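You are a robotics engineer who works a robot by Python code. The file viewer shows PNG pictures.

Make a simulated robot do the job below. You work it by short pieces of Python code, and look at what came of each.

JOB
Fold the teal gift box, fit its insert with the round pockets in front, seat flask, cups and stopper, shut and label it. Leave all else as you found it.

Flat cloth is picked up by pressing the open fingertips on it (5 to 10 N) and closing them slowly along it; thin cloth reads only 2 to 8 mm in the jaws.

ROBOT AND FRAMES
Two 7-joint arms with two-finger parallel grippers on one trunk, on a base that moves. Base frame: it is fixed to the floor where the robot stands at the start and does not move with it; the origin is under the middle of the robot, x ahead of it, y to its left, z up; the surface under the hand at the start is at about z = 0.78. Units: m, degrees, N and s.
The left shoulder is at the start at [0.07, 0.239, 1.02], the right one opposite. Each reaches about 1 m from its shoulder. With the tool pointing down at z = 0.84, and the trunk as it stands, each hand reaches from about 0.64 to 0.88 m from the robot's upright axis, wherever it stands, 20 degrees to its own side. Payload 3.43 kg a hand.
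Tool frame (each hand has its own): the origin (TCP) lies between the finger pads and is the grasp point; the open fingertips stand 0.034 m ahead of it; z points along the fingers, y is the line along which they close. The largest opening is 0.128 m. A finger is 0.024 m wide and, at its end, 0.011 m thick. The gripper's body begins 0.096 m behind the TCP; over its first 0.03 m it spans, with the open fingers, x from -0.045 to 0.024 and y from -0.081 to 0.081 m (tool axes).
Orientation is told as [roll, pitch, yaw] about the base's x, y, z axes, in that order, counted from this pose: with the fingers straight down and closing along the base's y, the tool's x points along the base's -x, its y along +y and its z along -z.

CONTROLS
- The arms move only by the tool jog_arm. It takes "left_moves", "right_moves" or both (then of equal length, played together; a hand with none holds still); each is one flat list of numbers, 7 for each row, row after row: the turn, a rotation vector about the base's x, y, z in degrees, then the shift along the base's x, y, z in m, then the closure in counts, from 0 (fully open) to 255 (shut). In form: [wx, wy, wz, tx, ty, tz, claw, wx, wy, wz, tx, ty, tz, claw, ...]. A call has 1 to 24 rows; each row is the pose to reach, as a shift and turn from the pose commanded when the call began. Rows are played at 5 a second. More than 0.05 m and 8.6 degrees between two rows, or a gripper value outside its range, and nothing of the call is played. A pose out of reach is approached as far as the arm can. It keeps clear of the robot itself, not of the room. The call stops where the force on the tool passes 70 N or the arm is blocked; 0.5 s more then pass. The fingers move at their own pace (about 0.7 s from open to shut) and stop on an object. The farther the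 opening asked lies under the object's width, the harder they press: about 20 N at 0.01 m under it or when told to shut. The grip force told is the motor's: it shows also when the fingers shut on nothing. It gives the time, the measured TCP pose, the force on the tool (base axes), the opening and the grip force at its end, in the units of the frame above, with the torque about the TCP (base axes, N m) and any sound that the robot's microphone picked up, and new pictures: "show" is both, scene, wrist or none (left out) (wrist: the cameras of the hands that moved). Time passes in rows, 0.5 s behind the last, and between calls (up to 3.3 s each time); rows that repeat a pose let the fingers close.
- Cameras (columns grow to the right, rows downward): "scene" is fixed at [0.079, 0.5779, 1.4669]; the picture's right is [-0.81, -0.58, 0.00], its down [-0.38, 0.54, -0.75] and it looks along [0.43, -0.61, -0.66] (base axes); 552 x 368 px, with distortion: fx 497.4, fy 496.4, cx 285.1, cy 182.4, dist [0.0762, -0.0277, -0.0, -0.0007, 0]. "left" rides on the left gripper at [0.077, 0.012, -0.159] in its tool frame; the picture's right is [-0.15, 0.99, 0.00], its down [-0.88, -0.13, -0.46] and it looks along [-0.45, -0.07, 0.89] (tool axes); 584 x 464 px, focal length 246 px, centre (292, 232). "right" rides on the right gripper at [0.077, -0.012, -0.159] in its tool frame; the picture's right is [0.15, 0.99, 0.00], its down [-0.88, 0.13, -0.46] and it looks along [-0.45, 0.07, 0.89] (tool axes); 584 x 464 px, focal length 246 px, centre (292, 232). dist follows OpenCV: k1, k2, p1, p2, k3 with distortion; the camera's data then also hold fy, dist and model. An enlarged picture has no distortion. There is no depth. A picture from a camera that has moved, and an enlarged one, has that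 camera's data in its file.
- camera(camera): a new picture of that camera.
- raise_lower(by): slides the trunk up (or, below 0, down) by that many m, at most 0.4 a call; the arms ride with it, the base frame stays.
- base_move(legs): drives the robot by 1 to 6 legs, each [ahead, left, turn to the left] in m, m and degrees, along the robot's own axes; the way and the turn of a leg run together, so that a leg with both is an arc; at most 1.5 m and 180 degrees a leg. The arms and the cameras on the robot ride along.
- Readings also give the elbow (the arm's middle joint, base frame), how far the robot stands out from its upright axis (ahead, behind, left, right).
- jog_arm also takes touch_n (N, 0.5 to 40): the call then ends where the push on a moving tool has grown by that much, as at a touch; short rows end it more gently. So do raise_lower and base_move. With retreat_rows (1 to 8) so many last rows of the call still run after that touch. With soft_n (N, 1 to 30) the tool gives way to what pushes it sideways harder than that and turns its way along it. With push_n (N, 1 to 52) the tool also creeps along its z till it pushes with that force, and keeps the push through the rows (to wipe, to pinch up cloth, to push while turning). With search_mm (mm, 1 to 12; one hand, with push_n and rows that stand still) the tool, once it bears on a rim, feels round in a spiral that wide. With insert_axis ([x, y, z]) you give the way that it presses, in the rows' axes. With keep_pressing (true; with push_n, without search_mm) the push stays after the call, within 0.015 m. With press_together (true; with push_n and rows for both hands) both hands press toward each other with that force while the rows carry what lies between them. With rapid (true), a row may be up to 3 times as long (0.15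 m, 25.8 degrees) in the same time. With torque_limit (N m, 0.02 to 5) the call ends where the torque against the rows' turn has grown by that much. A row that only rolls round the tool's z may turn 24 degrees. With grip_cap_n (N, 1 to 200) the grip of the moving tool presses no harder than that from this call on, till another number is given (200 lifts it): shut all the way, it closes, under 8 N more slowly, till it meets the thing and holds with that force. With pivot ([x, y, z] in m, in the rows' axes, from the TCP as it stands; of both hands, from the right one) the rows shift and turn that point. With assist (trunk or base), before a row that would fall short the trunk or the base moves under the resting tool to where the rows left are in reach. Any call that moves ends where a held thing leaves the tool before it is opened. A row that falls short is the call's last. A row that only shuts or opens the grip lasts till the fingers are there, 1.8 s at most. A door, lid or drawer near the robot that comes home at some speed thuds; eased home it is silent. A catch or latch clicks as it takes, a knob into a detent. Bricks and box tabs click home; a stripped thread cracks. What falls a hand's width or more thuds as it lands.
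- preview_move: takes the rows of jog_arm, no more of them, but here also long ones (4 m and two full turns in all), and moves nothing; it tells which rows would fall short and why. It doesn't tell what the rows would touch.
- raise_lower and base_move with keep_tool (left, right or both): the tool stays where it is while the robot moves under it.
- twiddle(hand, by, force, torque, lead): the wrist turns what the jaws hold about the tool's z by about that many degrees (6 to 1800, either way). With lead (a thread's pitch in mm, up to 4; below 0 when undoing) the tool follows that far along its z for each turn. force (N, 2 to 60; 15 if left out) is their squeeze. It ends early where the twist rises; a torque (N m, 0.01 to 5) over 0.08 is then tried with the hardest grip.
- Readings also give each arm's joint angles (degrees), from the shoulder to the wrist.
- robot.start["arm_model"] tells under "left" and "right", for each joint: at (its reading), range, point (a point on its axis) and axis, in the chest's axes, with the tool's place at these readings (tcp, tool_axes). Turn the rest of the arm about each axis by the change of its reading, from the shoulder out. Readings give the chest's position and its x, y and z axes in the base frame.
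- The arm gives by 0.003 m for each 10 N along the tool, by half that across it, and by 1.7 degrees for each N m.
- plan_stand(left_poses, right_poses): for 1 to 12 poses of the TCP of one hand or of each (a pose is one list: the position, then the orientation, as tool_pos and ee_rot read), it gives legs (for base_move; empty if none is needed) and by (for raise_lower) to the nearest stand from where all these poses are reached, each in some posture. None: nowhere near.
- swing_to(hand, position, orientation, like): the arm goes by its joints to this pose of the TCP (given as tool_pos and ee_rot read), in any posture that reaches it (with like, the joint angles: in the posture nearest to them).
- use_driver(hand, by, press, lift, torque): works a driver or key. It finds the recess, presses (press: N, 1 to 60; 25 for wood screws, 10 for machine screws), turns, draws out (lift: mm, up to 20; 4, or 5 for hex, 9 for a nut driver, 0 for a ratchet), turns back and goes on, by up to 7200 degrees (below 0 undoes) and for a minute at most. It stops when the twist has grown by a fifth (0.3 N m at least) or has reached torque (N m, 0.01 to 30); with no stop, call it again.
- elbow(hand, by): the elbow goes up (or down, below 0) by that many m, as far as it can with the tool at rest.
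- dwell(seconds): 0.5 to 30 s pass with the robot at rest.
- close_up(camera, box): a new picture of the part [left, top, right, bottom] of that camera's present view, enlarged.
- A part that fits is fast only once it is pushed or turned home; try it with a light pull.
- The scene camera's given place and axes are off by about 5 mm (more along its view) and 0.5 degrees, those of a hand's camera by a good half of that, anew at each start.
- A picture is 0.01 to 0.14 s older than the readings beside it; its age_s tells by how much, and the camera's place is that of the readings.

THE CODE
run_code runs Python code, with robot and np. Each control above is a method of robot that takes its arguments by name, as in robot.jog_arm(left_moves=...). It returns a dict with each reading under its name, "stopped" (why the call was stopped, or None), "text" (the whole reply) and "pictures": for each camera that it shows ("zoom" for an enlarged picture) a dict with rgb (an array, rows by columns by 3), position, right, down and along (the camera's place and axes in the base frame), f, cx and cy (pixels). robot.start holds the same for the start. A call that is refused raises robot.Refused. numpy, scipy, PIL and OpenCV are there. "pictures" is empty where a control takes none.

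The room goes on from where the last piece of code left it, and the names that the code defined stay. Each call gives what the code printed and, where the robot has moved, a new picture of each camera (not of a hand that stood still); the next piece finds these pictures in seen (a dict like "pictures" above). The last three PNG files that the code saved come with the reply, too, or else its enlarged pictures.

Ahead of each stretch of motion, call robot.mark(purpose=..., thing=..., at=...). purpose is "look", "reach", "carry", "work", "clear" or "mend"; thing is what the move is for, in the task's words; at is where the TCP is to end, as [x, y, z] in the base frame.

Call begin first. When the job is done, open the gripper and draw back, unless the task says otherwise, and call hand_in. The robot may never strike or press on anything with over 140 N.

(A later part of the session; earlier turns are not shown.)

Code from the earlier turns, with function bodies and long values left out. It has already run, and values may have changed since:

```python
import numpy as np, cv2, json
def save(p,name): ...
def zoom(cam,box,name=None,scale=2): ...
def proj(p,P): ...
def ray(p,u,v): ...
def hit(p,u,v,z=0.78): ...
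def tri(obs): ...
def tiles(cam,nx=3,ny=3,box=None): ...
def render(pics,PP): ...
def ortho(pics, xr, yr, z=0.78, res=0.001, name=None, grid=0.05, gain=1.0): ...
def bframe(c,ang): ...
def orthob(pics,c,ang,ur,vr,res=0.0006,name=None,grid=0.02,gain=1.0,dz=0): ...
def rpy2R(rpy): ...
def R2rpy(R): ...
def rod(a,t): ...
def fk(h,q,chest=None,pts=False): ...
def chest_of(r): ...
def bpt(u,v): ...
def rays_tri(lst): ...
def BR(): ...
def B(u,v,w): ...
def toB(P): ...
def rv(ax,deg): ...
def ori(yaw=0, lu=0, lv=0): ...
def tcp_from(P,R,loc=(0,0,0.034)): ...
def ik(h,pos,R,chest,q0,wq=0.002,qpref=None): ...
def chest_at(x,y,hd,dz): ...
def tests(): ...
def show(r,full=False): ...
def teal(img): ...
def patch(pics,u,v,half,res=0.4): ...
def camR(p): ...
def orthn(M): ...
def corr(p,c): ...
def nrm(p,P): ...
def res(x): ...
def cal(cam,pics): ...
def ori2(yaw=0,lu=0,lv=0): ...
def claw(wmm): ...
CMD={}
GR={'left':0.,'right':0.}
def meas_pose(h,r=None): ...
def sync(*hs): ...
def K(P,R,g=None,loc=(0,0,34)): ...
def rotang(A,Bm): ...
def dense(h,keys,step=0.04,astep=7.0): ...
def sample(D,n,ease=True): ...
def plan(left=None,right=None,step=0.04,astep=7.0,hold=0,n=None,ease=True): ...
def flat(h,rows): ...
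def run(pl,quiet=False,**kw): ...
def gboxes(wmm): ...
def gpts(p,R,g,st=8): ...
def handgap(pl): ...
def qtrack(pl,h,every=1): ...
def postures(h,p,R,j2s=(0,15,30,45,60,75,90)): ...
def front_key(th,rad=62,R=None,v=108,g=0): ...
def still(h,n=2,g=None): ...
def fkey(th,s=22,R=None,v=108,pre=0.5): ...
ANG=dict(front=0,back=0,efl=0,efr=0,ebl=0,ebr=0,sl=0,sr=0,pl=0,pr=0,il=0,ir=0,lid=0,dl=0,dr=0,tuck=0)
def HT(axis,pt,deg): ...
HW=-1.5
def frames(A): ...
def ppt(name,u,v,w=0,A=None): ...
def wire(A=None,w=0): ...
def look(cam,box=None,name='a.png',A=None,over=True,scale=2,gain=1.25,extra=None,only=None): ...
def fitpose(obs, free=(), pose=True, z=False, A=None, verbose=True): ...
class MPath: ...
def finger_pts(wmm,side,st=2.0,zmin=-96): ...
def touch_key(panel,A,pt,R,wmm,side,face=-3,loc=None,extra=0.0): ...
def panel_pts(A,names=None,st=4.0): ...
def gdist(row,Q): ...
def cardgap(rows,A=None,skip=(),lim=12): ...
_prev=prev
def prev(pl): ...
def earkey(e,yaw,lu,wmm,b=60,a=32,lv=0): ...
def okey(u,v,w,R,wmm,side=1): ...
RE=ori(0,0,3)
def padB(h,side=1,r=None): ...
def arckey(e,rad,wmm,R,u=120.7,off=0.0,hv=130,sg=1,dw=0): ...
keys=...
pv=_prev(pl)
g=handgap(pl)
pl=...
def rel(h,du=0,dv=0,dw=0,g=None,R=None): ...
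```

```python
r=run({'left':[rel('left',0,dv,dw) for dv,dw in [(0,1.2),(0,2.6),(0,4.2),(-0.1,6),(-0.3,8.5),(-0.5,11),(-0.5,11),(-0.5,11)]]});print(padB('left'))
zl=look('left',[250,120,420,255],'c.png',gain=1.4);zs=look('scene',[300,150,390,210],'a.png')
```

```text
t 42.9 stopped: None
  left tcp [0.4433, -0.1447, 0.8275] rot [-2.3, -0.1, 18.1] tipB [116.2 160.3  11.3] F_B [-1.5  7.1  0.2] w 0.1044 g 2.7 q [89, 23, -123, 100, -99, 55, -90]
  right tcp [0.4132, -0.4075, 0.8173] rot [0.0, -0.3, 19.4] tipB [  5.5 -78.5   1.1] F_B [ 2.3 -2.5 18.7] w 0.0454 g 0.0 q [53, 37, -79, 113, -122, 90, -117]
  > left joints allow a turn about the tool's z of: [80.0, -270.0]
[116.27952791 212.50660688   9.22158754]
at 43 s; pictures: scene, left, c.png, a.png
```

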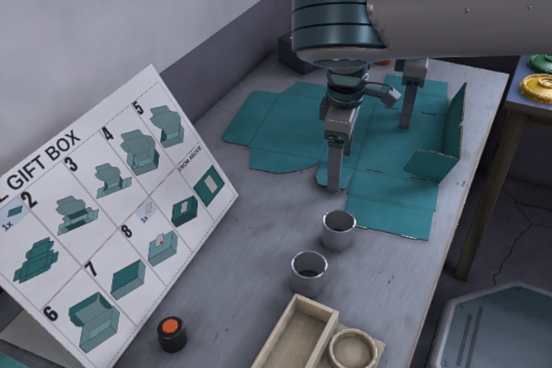

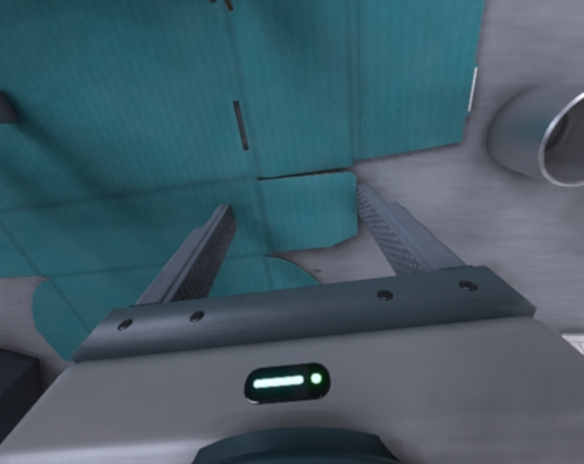

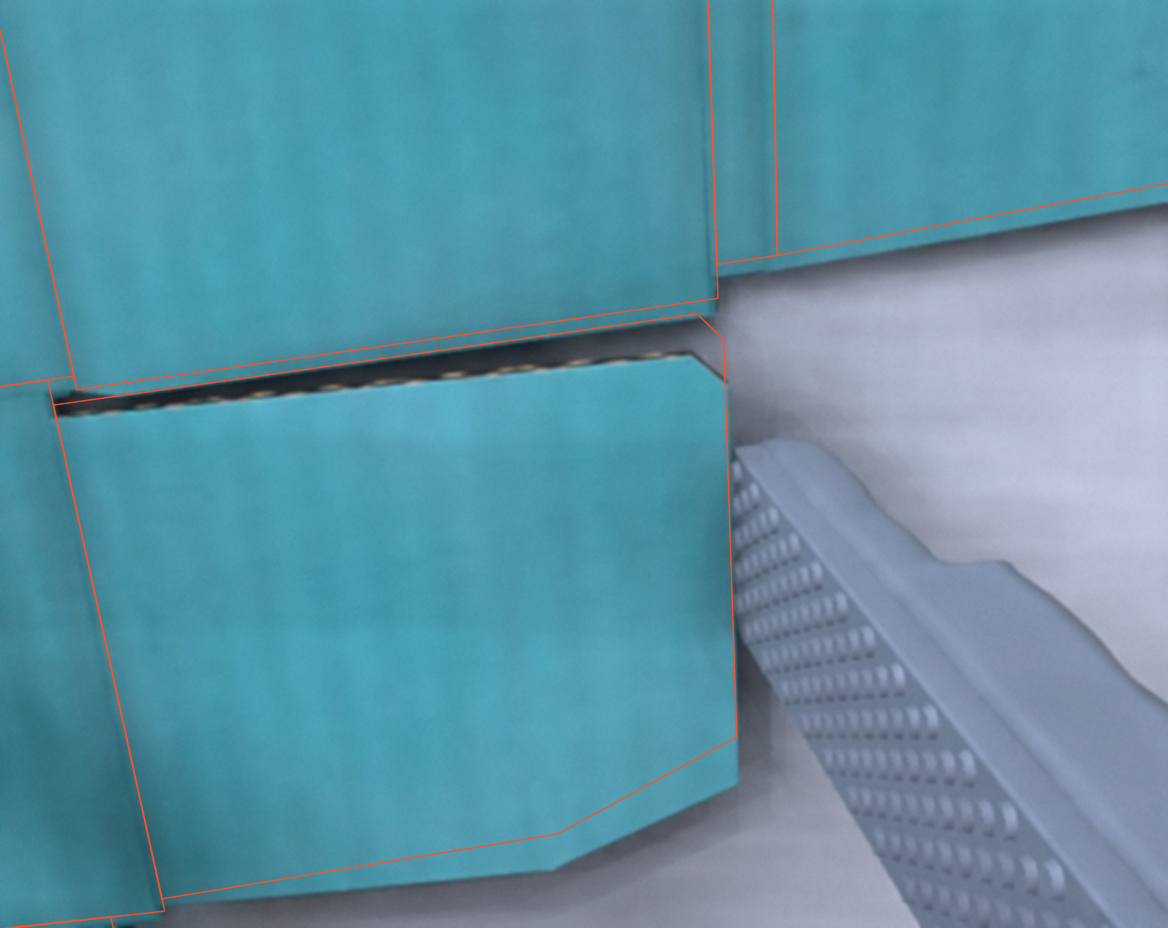

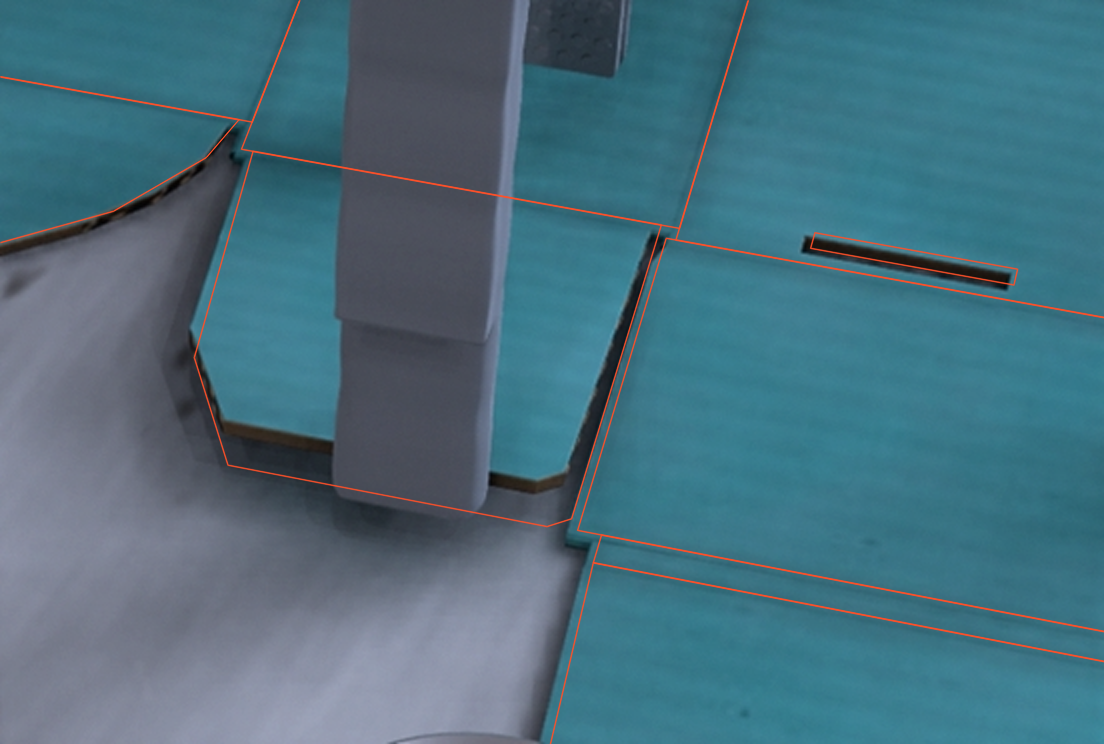

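```python
keys=[arckey(e,78.3,103,RE,u=112)+(st,) for e,st in [(12,0.005),(18,0.007),(26,0.009),(35,0.011),(45,0.012),(56,0.013)]]
keys+=[arckey(e,b,wm,R_,off=1.5,u=u)+(0.018,) for e,b,wm,R_,u in [(68,72,103,RE,112),(84,65,95,RE,114),(100,61,75,ori(0,0,5),117),(120,60,58,ori(0,0,7),118),(140,60,50,ori(0,0,8),118),(158,60,50,ori(0,0,8),118)]]
pl=plan(left=keys,hold=1,ease=False)
a={'left':pl['left'][:5]};b={'left':pl['left'][5:]}
robot.mark(purpose='work',thing='teal gift box: fold the back left ear in',at=list(pl['left'][-1][0]))
r=run(a);print(padB('left'))
F=np.array(r['left_wrist_force'])@BR()
if F[1]>1.5:
    r=run(b);print(padB('left'));ANG['ebl']=157
zs=look('scene',[290,90,500,250],'a.png');zl=look('left',[160,0,504,273],'c.png')
```

```text
t 44.4 stopped: None
  left tcp [0.4473, -0.1588, 0.8612] rot [-2.2, -0.2, 18.0] tipB [115.6 145.8  45. ] F_B [1.1 5.5 2.8] w 0.1043 g 2.6 q [92, 22, -122, 102, -96, 57, -90]
  right tcp [0.4132, -0.4075, 0.8173] rot [-0.1, -0.4, 19.4] tipB [  5.6 -78.5   1.1] F_B [ 2.6 -1.5 18.4] w 0.0454 g 0.0 q [53, 37, -79, 113, -122, 90, -117]
  > left joints allow a turn about the tool's z of: [80.0, -260.0]
[115.82090234 197.87519408  43.01237739]
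t 46.5 stopped: None
  left tcp [0.4817, -0.2453, 0.8427] rot [-7.9, -0.2, 18.2] tipB [121.2  49.5  26.8] F_B [ 0.7  0.4 -1.2] w 0.0499 g 0.0 q [87, 14, -118, 92, -95, 53, -90]
  right tcp [0.4132, -0.4075, 0.8173] rot [-0.1, -0.4, 19.4] tipB [  5.6 -78.5   1.1] F_B [ 2.2 -1.2 19.1] w 0.0454 g 0.0 q [53, 37, -79, 114, -122, 90, -117]
  > left joints allow a turn about the tool's z of: [80.0, -260.0]
[121.25952494  74.19054869  23.3826845 ]
at 46 s; pictures: scene, left, a.png, c.png
```

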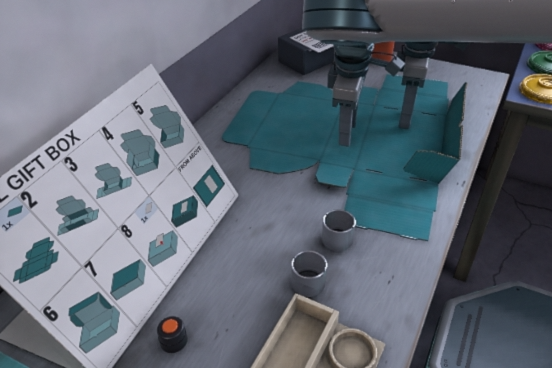

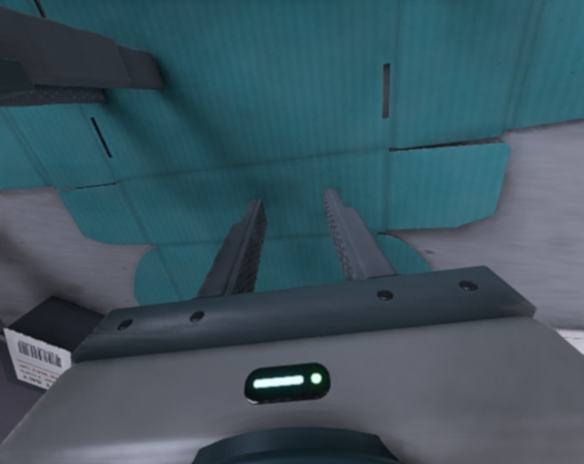

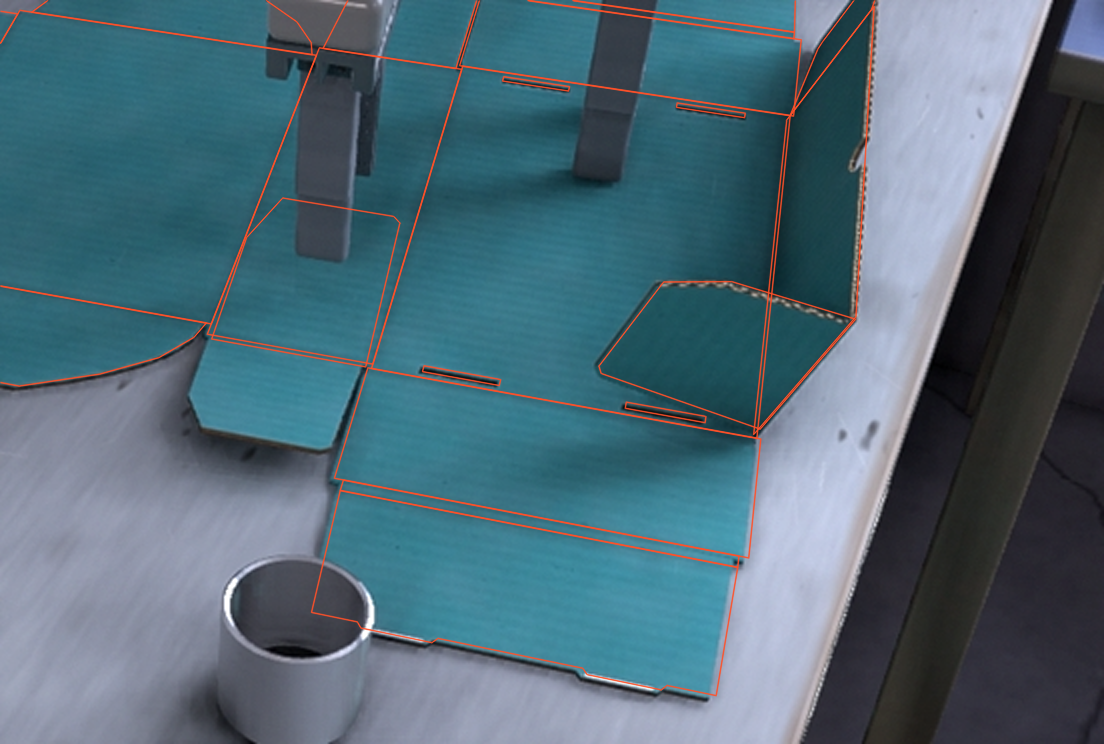

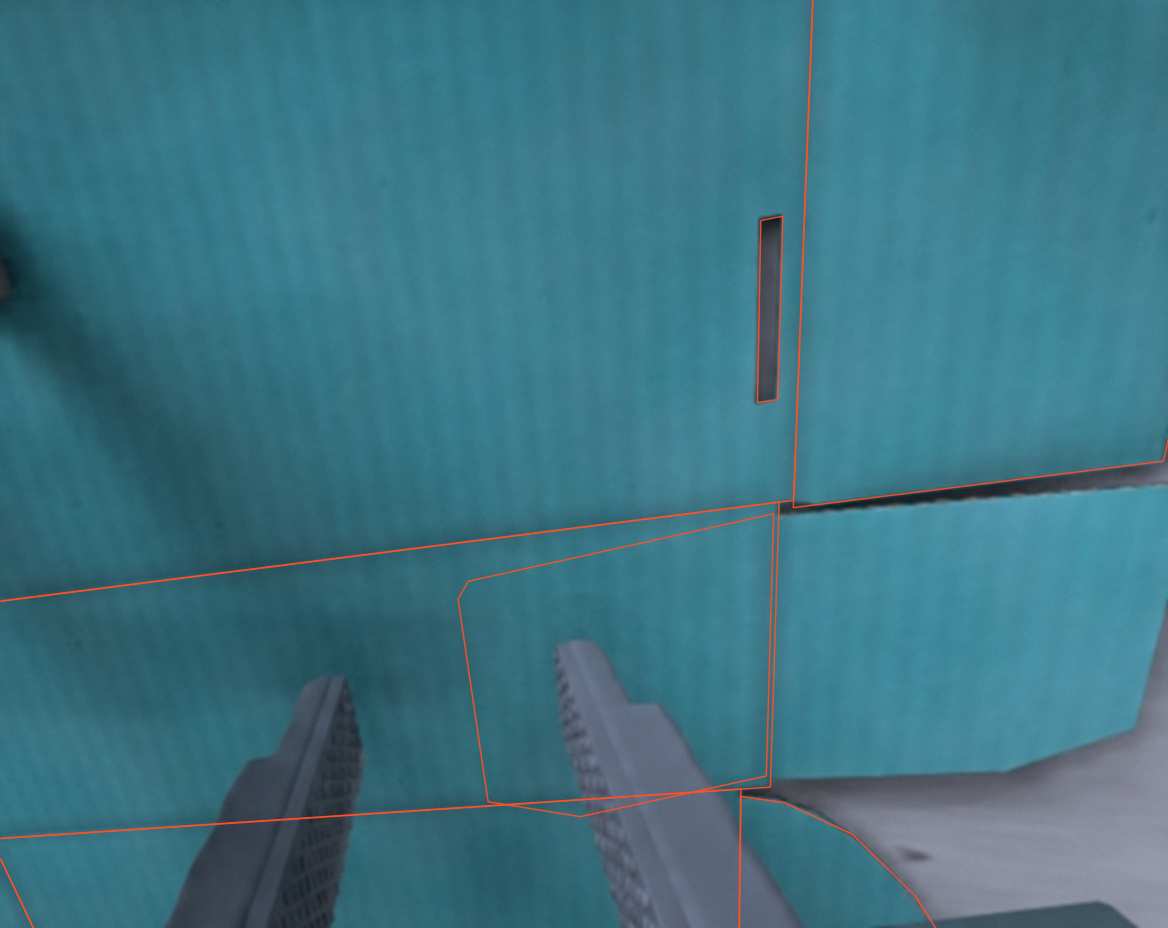

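```python
ANG['ebl']=13
fitpose([(zs,203,428,'ebl',147,212),(zs,322,447,'ebl',93,212)],free=['ebl'],pose=False)
RE2=ori(0,0,15);e0=ANG['ebl']
def edgekey(e,s,R,wmm,u=116,L=82,hv=130,inter=2.0,sg=1):
    t=np.radians(e);P=np.array([u,sg*(hv+(L-inter)*np.cos(t)+1.5*np.sin(t)),-1.5+(L-inter)*np.sin(t)-1.5*np.cos(t)])
    return K(B(*P),R,claw(wmm),loc=(0,sg*wmm/2,34-s))
keys=[okey(116,130,40,ori(0,0,10),50),okey(116,205,38,RE2,50),okey(116,219,24,RE2,50)+(0.02,),okey(116,214,5,RE2,50)+(0.012,),edgekey(e0+1,11,RE2,50)+(0.006,)]
keys+=[edgekey(e,s,RE2,50)+(0.012,) for e,s in [(20,11),(30,11),(42,13),(55,17),(68,21)]]
keys+=[arckey(e,b,50,R_,off=1.5,u=117)+(0.02,) for e,b,R_ in [(84,60,ori(0,0,13)),(100,60,ori(0,0,11)),(120,60,ori(0,0,9)),(140,60,ori(0,0,8)),(158,60,ori(0,0,8))]]
pl=plan(left=keys,hold=1,ease=False);pv=_prev(pl);print(handgap(pl));cardgap(pl['left'][:9],lim=6)
robot.mark(purpose='work',thing='teal gift box: fold the back left ear in',at=list(pl['left'][-1][0]))
r=run(pl);print(padB('left'));ANG['ebl']=157
zs=look('scene',[290,90,500,250],'a.png');zl=look('left',[160,0,504,273],'c.png')
```

```text
box [ 0.3836 -0.3346  0.7822] 18.22 {'ebl': np.float64(10.3)} res mm [ 0.6 -0.7  1.7  1. ]
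20 rows; every row is in reach
[55, 87, 126, 151, 154, 151, 146, 141, 138, 134, 129, 121, 111, 100, 81, 62, 50, 43, 39, 39]
  row 5 {'ebl': 4}
  row 6 {'ebl': -1}
  row 7 {'ebl': -6}
  row 8 {'ebl': 1}
t 50.8 stopped: None
  left tcp [0.4793, -0.2458, 0.8435] rot [-8.0, -0.1, 18.3] tipB [118.8  49.7  27.6] F_B [0.4 0.8 0.9] w 0.05 g 0.4 q [88, 14, -118, 93, -94, 53, -90]
  right tcp [0.4131, -0.4075, 0.8173] rot [-0.1, -0.4, 19.4] tipB [  5.5 -78.5   1.1] F_B [ 2.1 -0.8 16.8] w 0.0454 g 0.1 q [54, 37, -79, 114, -121, 91, -117]
  > left joints allow a turn about the tool's z of: [80.0, -260.0]
[118.7238899   74.45099481  24.14063633]
at 51 s; pictures: scene, a.png, c.png
```

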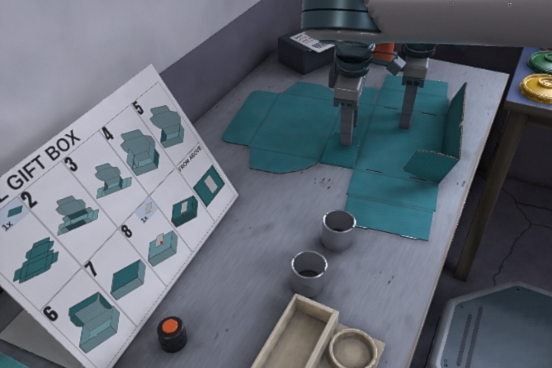

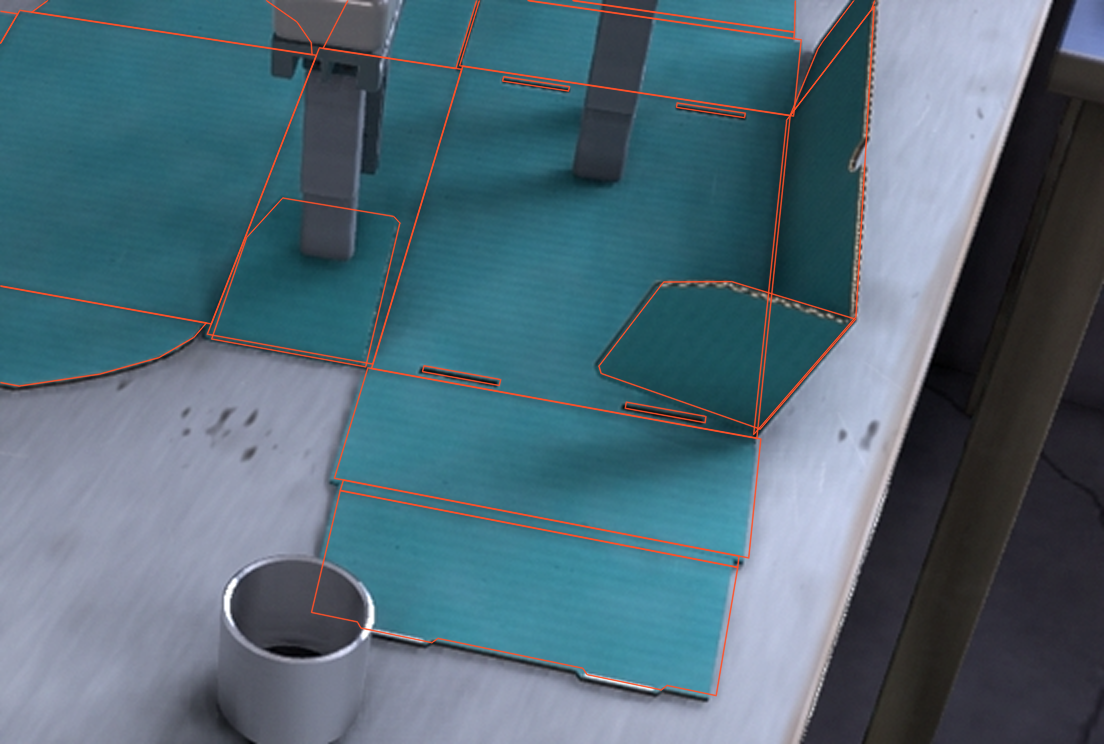

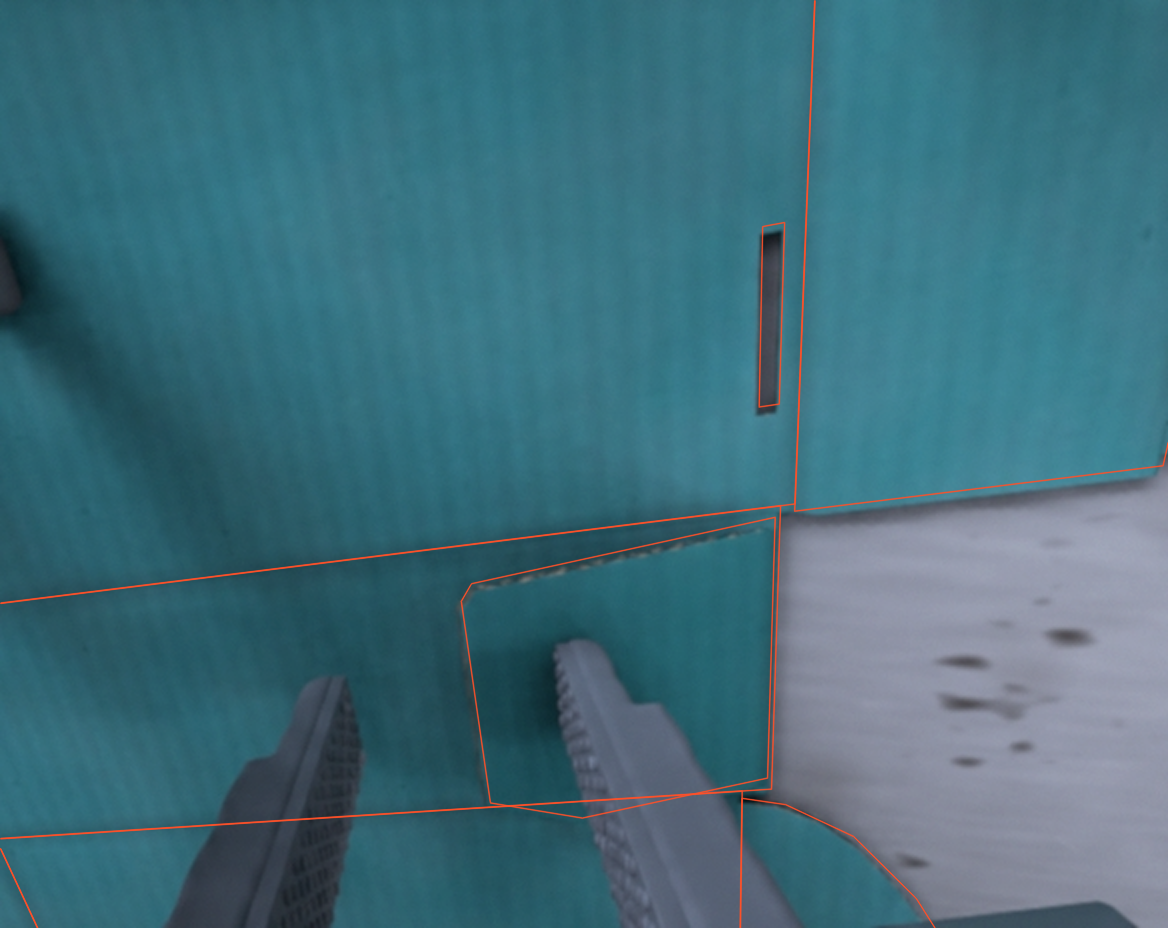

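```python
def backkey(th,L0=42,a=42,b=34,g=255,v=130,dw=0):
    T=HT([0,-1,0],[86.3,0,HW],th);P=(T@np.array([86.3+a,v,HW+b,1.]))[:3]+[0,0,dw]
    return K(B(*P),ori(0,L0-th,0),g)
keys=[arckey(130,63,50,ori(0,6,7),off=1.5,u=119)+(0.022,),arckey(100,63,50,ori(0,18,4),off=1.5,u=124)+(0.022,),K(B(134,132,50),ori(0,33,0),claw(44))+(0.02,),backkey(0,g=claw(40),v=131)+(0.015,)]
pl=plan(left=keys,hold=1);pv=_prev(pl);print(handgap(pl))
for x in qtrack(pl,'left',3): print(x)
pl2={'left':pl['left']+[backkey(t) for t in np.arange(0,92,7)]}
pv=prev(pl2);print(handgap(pl2)[len(pl['left']):])
A=dict(ANG);A.update(back=91,ebl=90);cardgap([backkey(91)],A,skip=('ebl',),lim=40)
print(qtrack(pl2,'left',1)[-1])
```

```text
9 rows; every row is in reach
[48, 65, 85, 105, 124, 141, 145, 148, 148]
([88, 15, -116, 92, -90, 56, -94], 0, 0)
([84, 17, -108, 76, -70, 75, -117], 0, 0)
([76, 9, -105, 47, -60, 95, -135], 0, 0)
23 rows; every row is in reach
[157, 139, 121, 102, 85, 69, 57, 51, 50, 49, 49, 49, 49, 49]
  row 0 {'floor': 31, 'front': 26, 'back': 24, 'lid': 36, 'efl': 8, 'sl': 31, 'dl': 38}
([77, 6, -131, 126, -157, 106, -36], 0, 0)
at 51 s; pictures: scene, z.png
```

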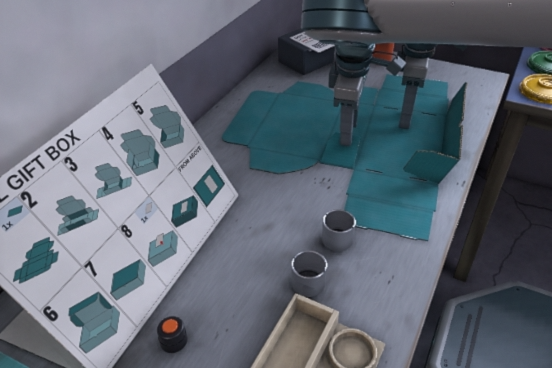

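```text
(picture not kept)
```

```python
L0=46
keys=[arckey(130,63,50,ori(0,7,7),off=1.5,u=119)+(0.022,),arckey(100,63,50,ori(0,20,4),off=1.5,u=124)+(0.022,),K(B(134,132,50),ori(0,36,0),claw(44))+(0.02,),backkey(0,L0,g=claw(40),v=131)+(0.015,)]
pl=plan(left=keys,hold=1);pv=_prev(pl)
if 'every row' in pv['text']:
    robot.mark(purpose='reach',thing='teal gift box: back left ear as a handle for the back wall',at=list(pl['left'][-1][0]))
    r=run(pl);ANG['ebl']=80
    zs=look('scene',[290,90,500,250],'a.png');zl=look('left',[120,0,464,273],'c.png')
```

```text
10 rows; every row is in reach
t 54.1 stopped: None
  left tcp [0.49, -0.1621, 0.8388] rot [-0.1, 45.9, 18.0] tipB [130.6 130.6  32.9] F_B [ 0.7 -0.2  0.4] w 0.0396 g 0.0 q [73, 2, -109, 29, -55, 104, -145]
  right tcp [0.4131, -0.4075, 0.8173] rot [-0.1, -0.4, 19.4] tipB [  5.5 -78.5   1.1] F_B [ 2.3  0.2 16.7] w 0.0454 g 0.0 q [54, 37, -79, 114, -121, 91, -116]
  > left joints allow a turn about the tool's z of: [20.0, -320.0]
at 54 s; pictures: scene, left, a.png, c.png
```

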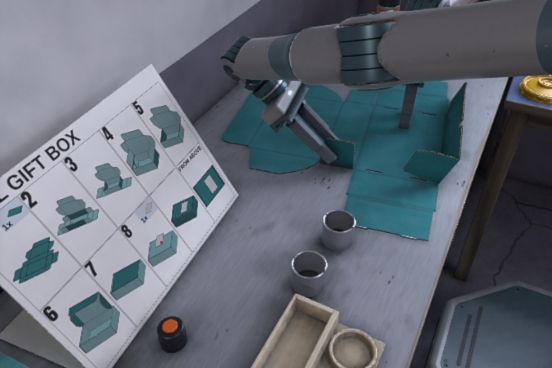

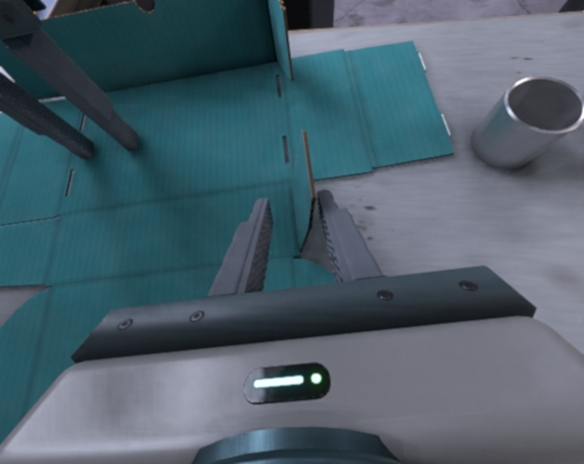

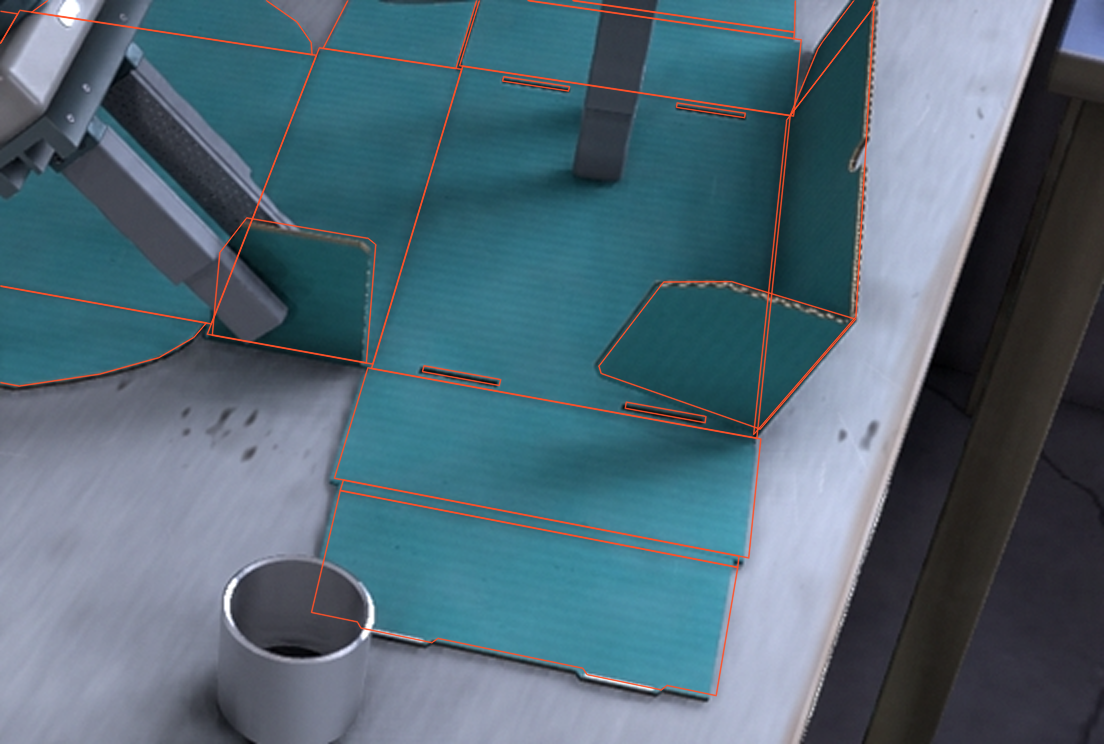

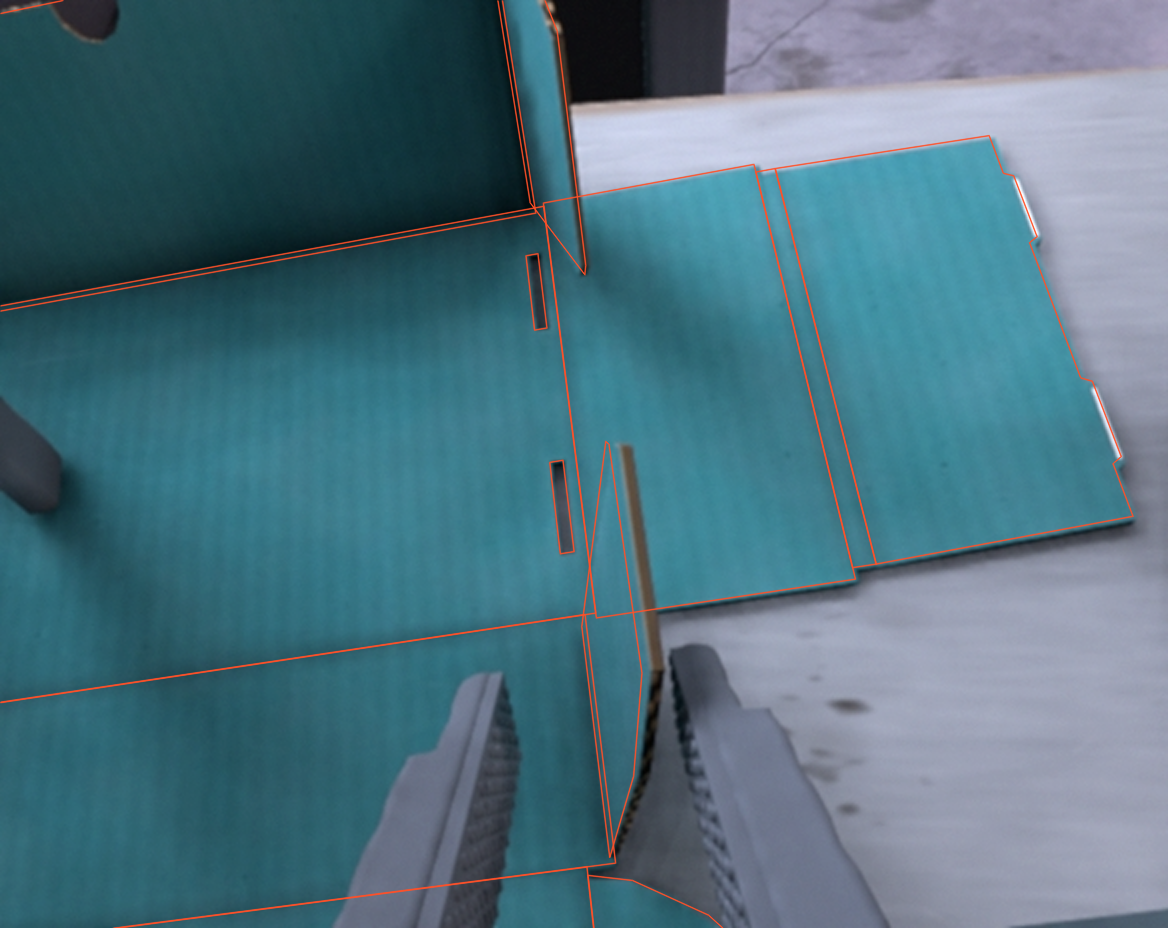

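```python
robot.mark(purpose='work',thing='teal gift box: fold the back wall up by its ear',at=list(backkey(90,L0)[0]))
rows=[backkey(0,L0,v=130.5)]*4+[backkey(t,L0,v=130.5) for t in (2,6,11,17,23,29,35,41)]
r=run({'left':rows});print(r['left_wrist_torque'])
ANG.update(back=41,ebl=90)
zs=look('scene',[200,20,500,250],'a.png');zl=look('left',[120,0,464,273],'c.png')
```

```text
t 57.3 stopped: None
  left tcp [0.4395, -0.1766, 0.8689] rot [-0.3, 4.6, 18.5] tipB [ 99.8 132.4  52.8] F_B [ 4.1  0.6 -0.3] w 0.0021 g 20.7 q [92, 20, -120, 100, -88, 60, -93]
  right tcp [0.4116, -0.4089, 0.8156] rot [0.1, -0.2, 20.2] tipB [  3.5 -79.3  -0.6] F_B [-0.5 -0.3 18.8] w 0.0453 g 0.1 q [54, 37, -79, 114, -121, 91, -117]
  > left joints allow a turn about the tool's z of: [70.0, -270.0]
[-0.05, -0.01, 0.0]
at 57 s; pictures: scene, left, a.png, c.png
```

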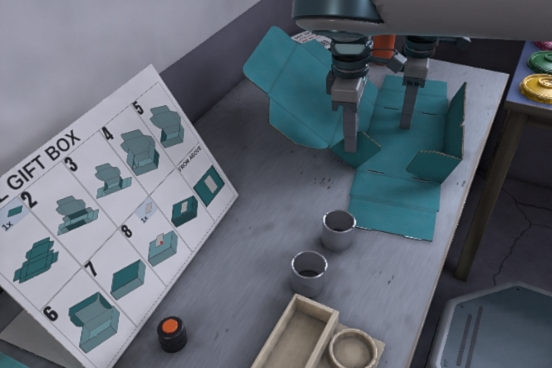

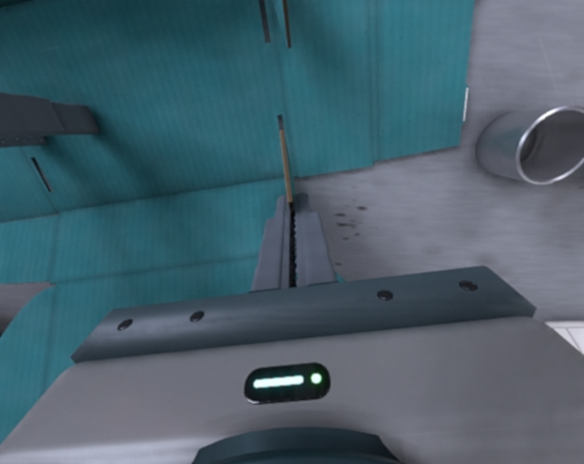

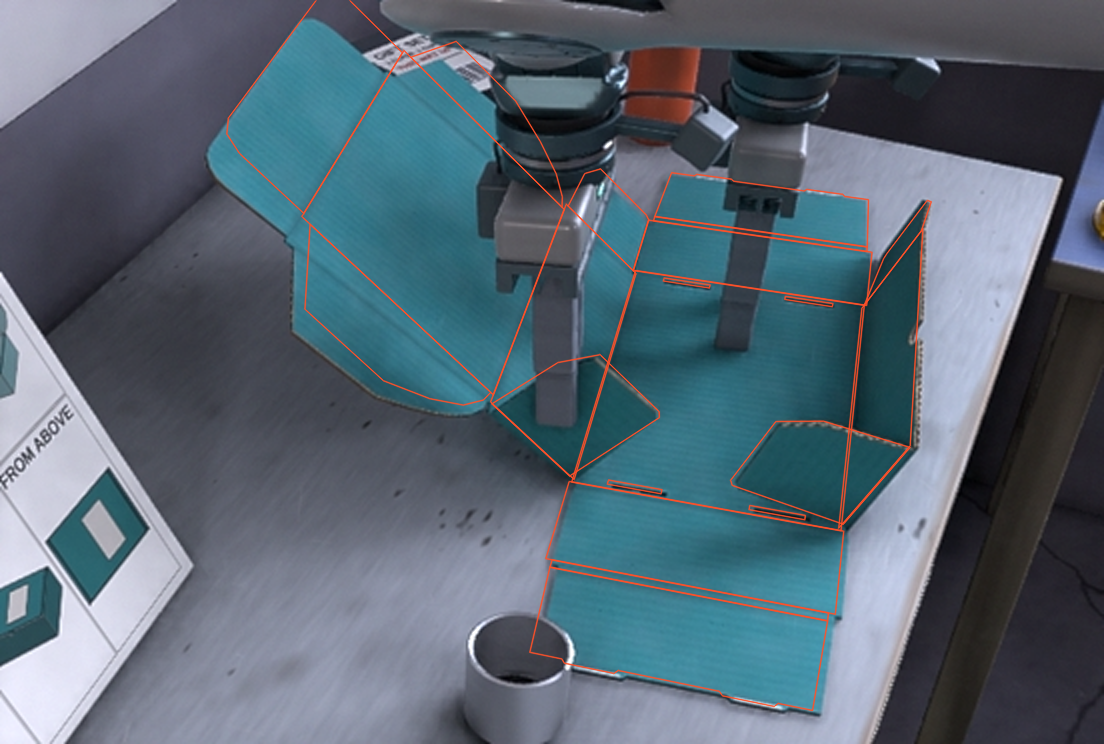

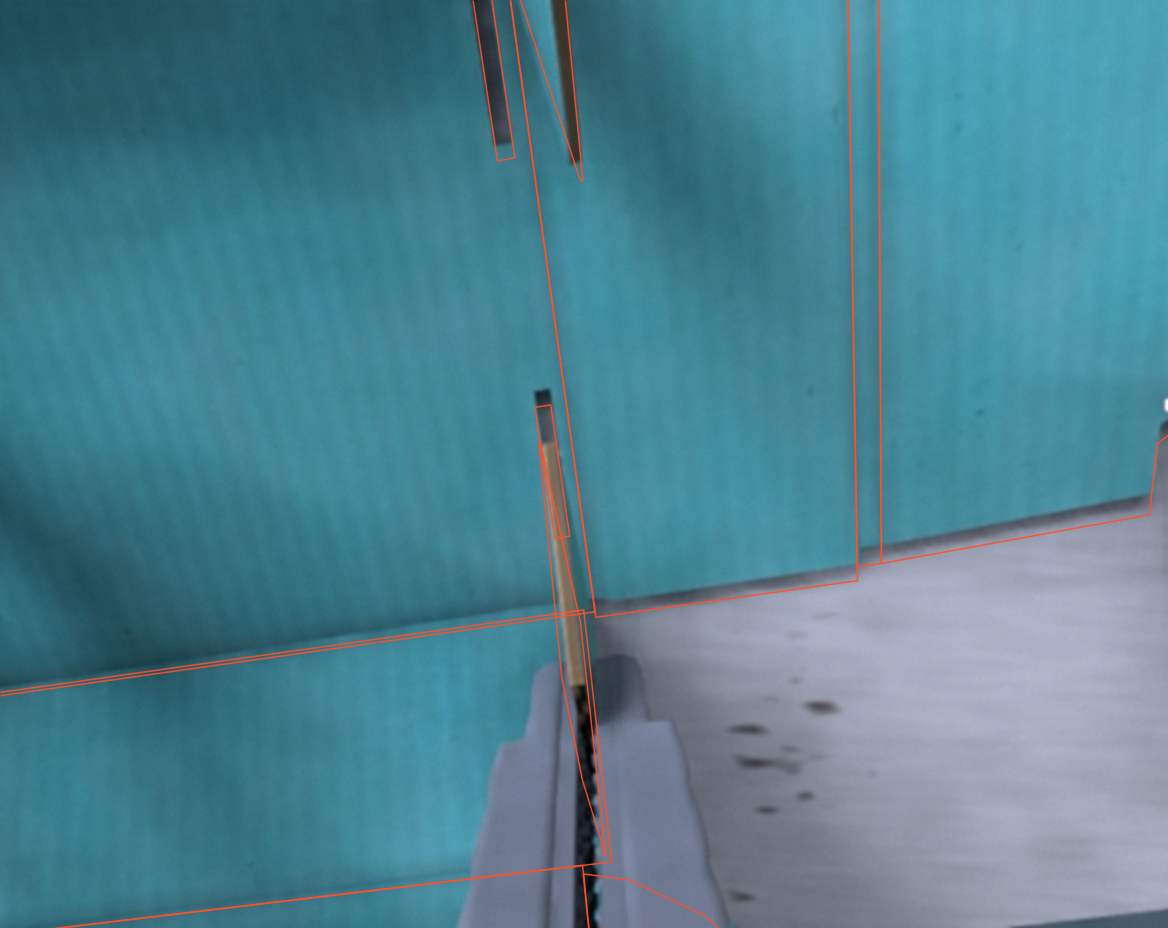

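```python
rows=[backkey(t,L0,v=130.5) for t in (45,51,57,63,69,75,80,85,88,90,90,90)]
r=run({'left':rows});print(r['left_wrist_torque'])
ANG.update(back=90,ebl=90)
zs=look('scene',[250,0,520,250],'a.png');zl=look('left',[60,0,464,320],'c.png');zr=look('right',[0,0,584,330],'b.png')
```

```text
t 59.8 stopped: None
  left tcp [0.3696, -0.2008, 0.8514] rot [-0.3, -44.4, 18.7] tipB [ 52.3 131.5  44.9] F_B [-3.   3.9 11.3] w 0.0021 g 20.3 q [85, 3, -136, 128, -149, 97, -28]
  right tcp [0.4115, -0.4089, 0.8156] rot [0.0, -0.4, 20.1] tipB [  3.5 -79.3  -0.6] F_B [ 0.4  0.8 17.4] w 0.0453 g 0.1 q [54, 37, -79, 114, -121, 91, -117]
  > left joints allow a turn about the tool's z of: [150.0, -230.0]
[0.22, -0.14, 0.16]
at 60 s; pictures: scene, left, a.png, c.png, b.png
```

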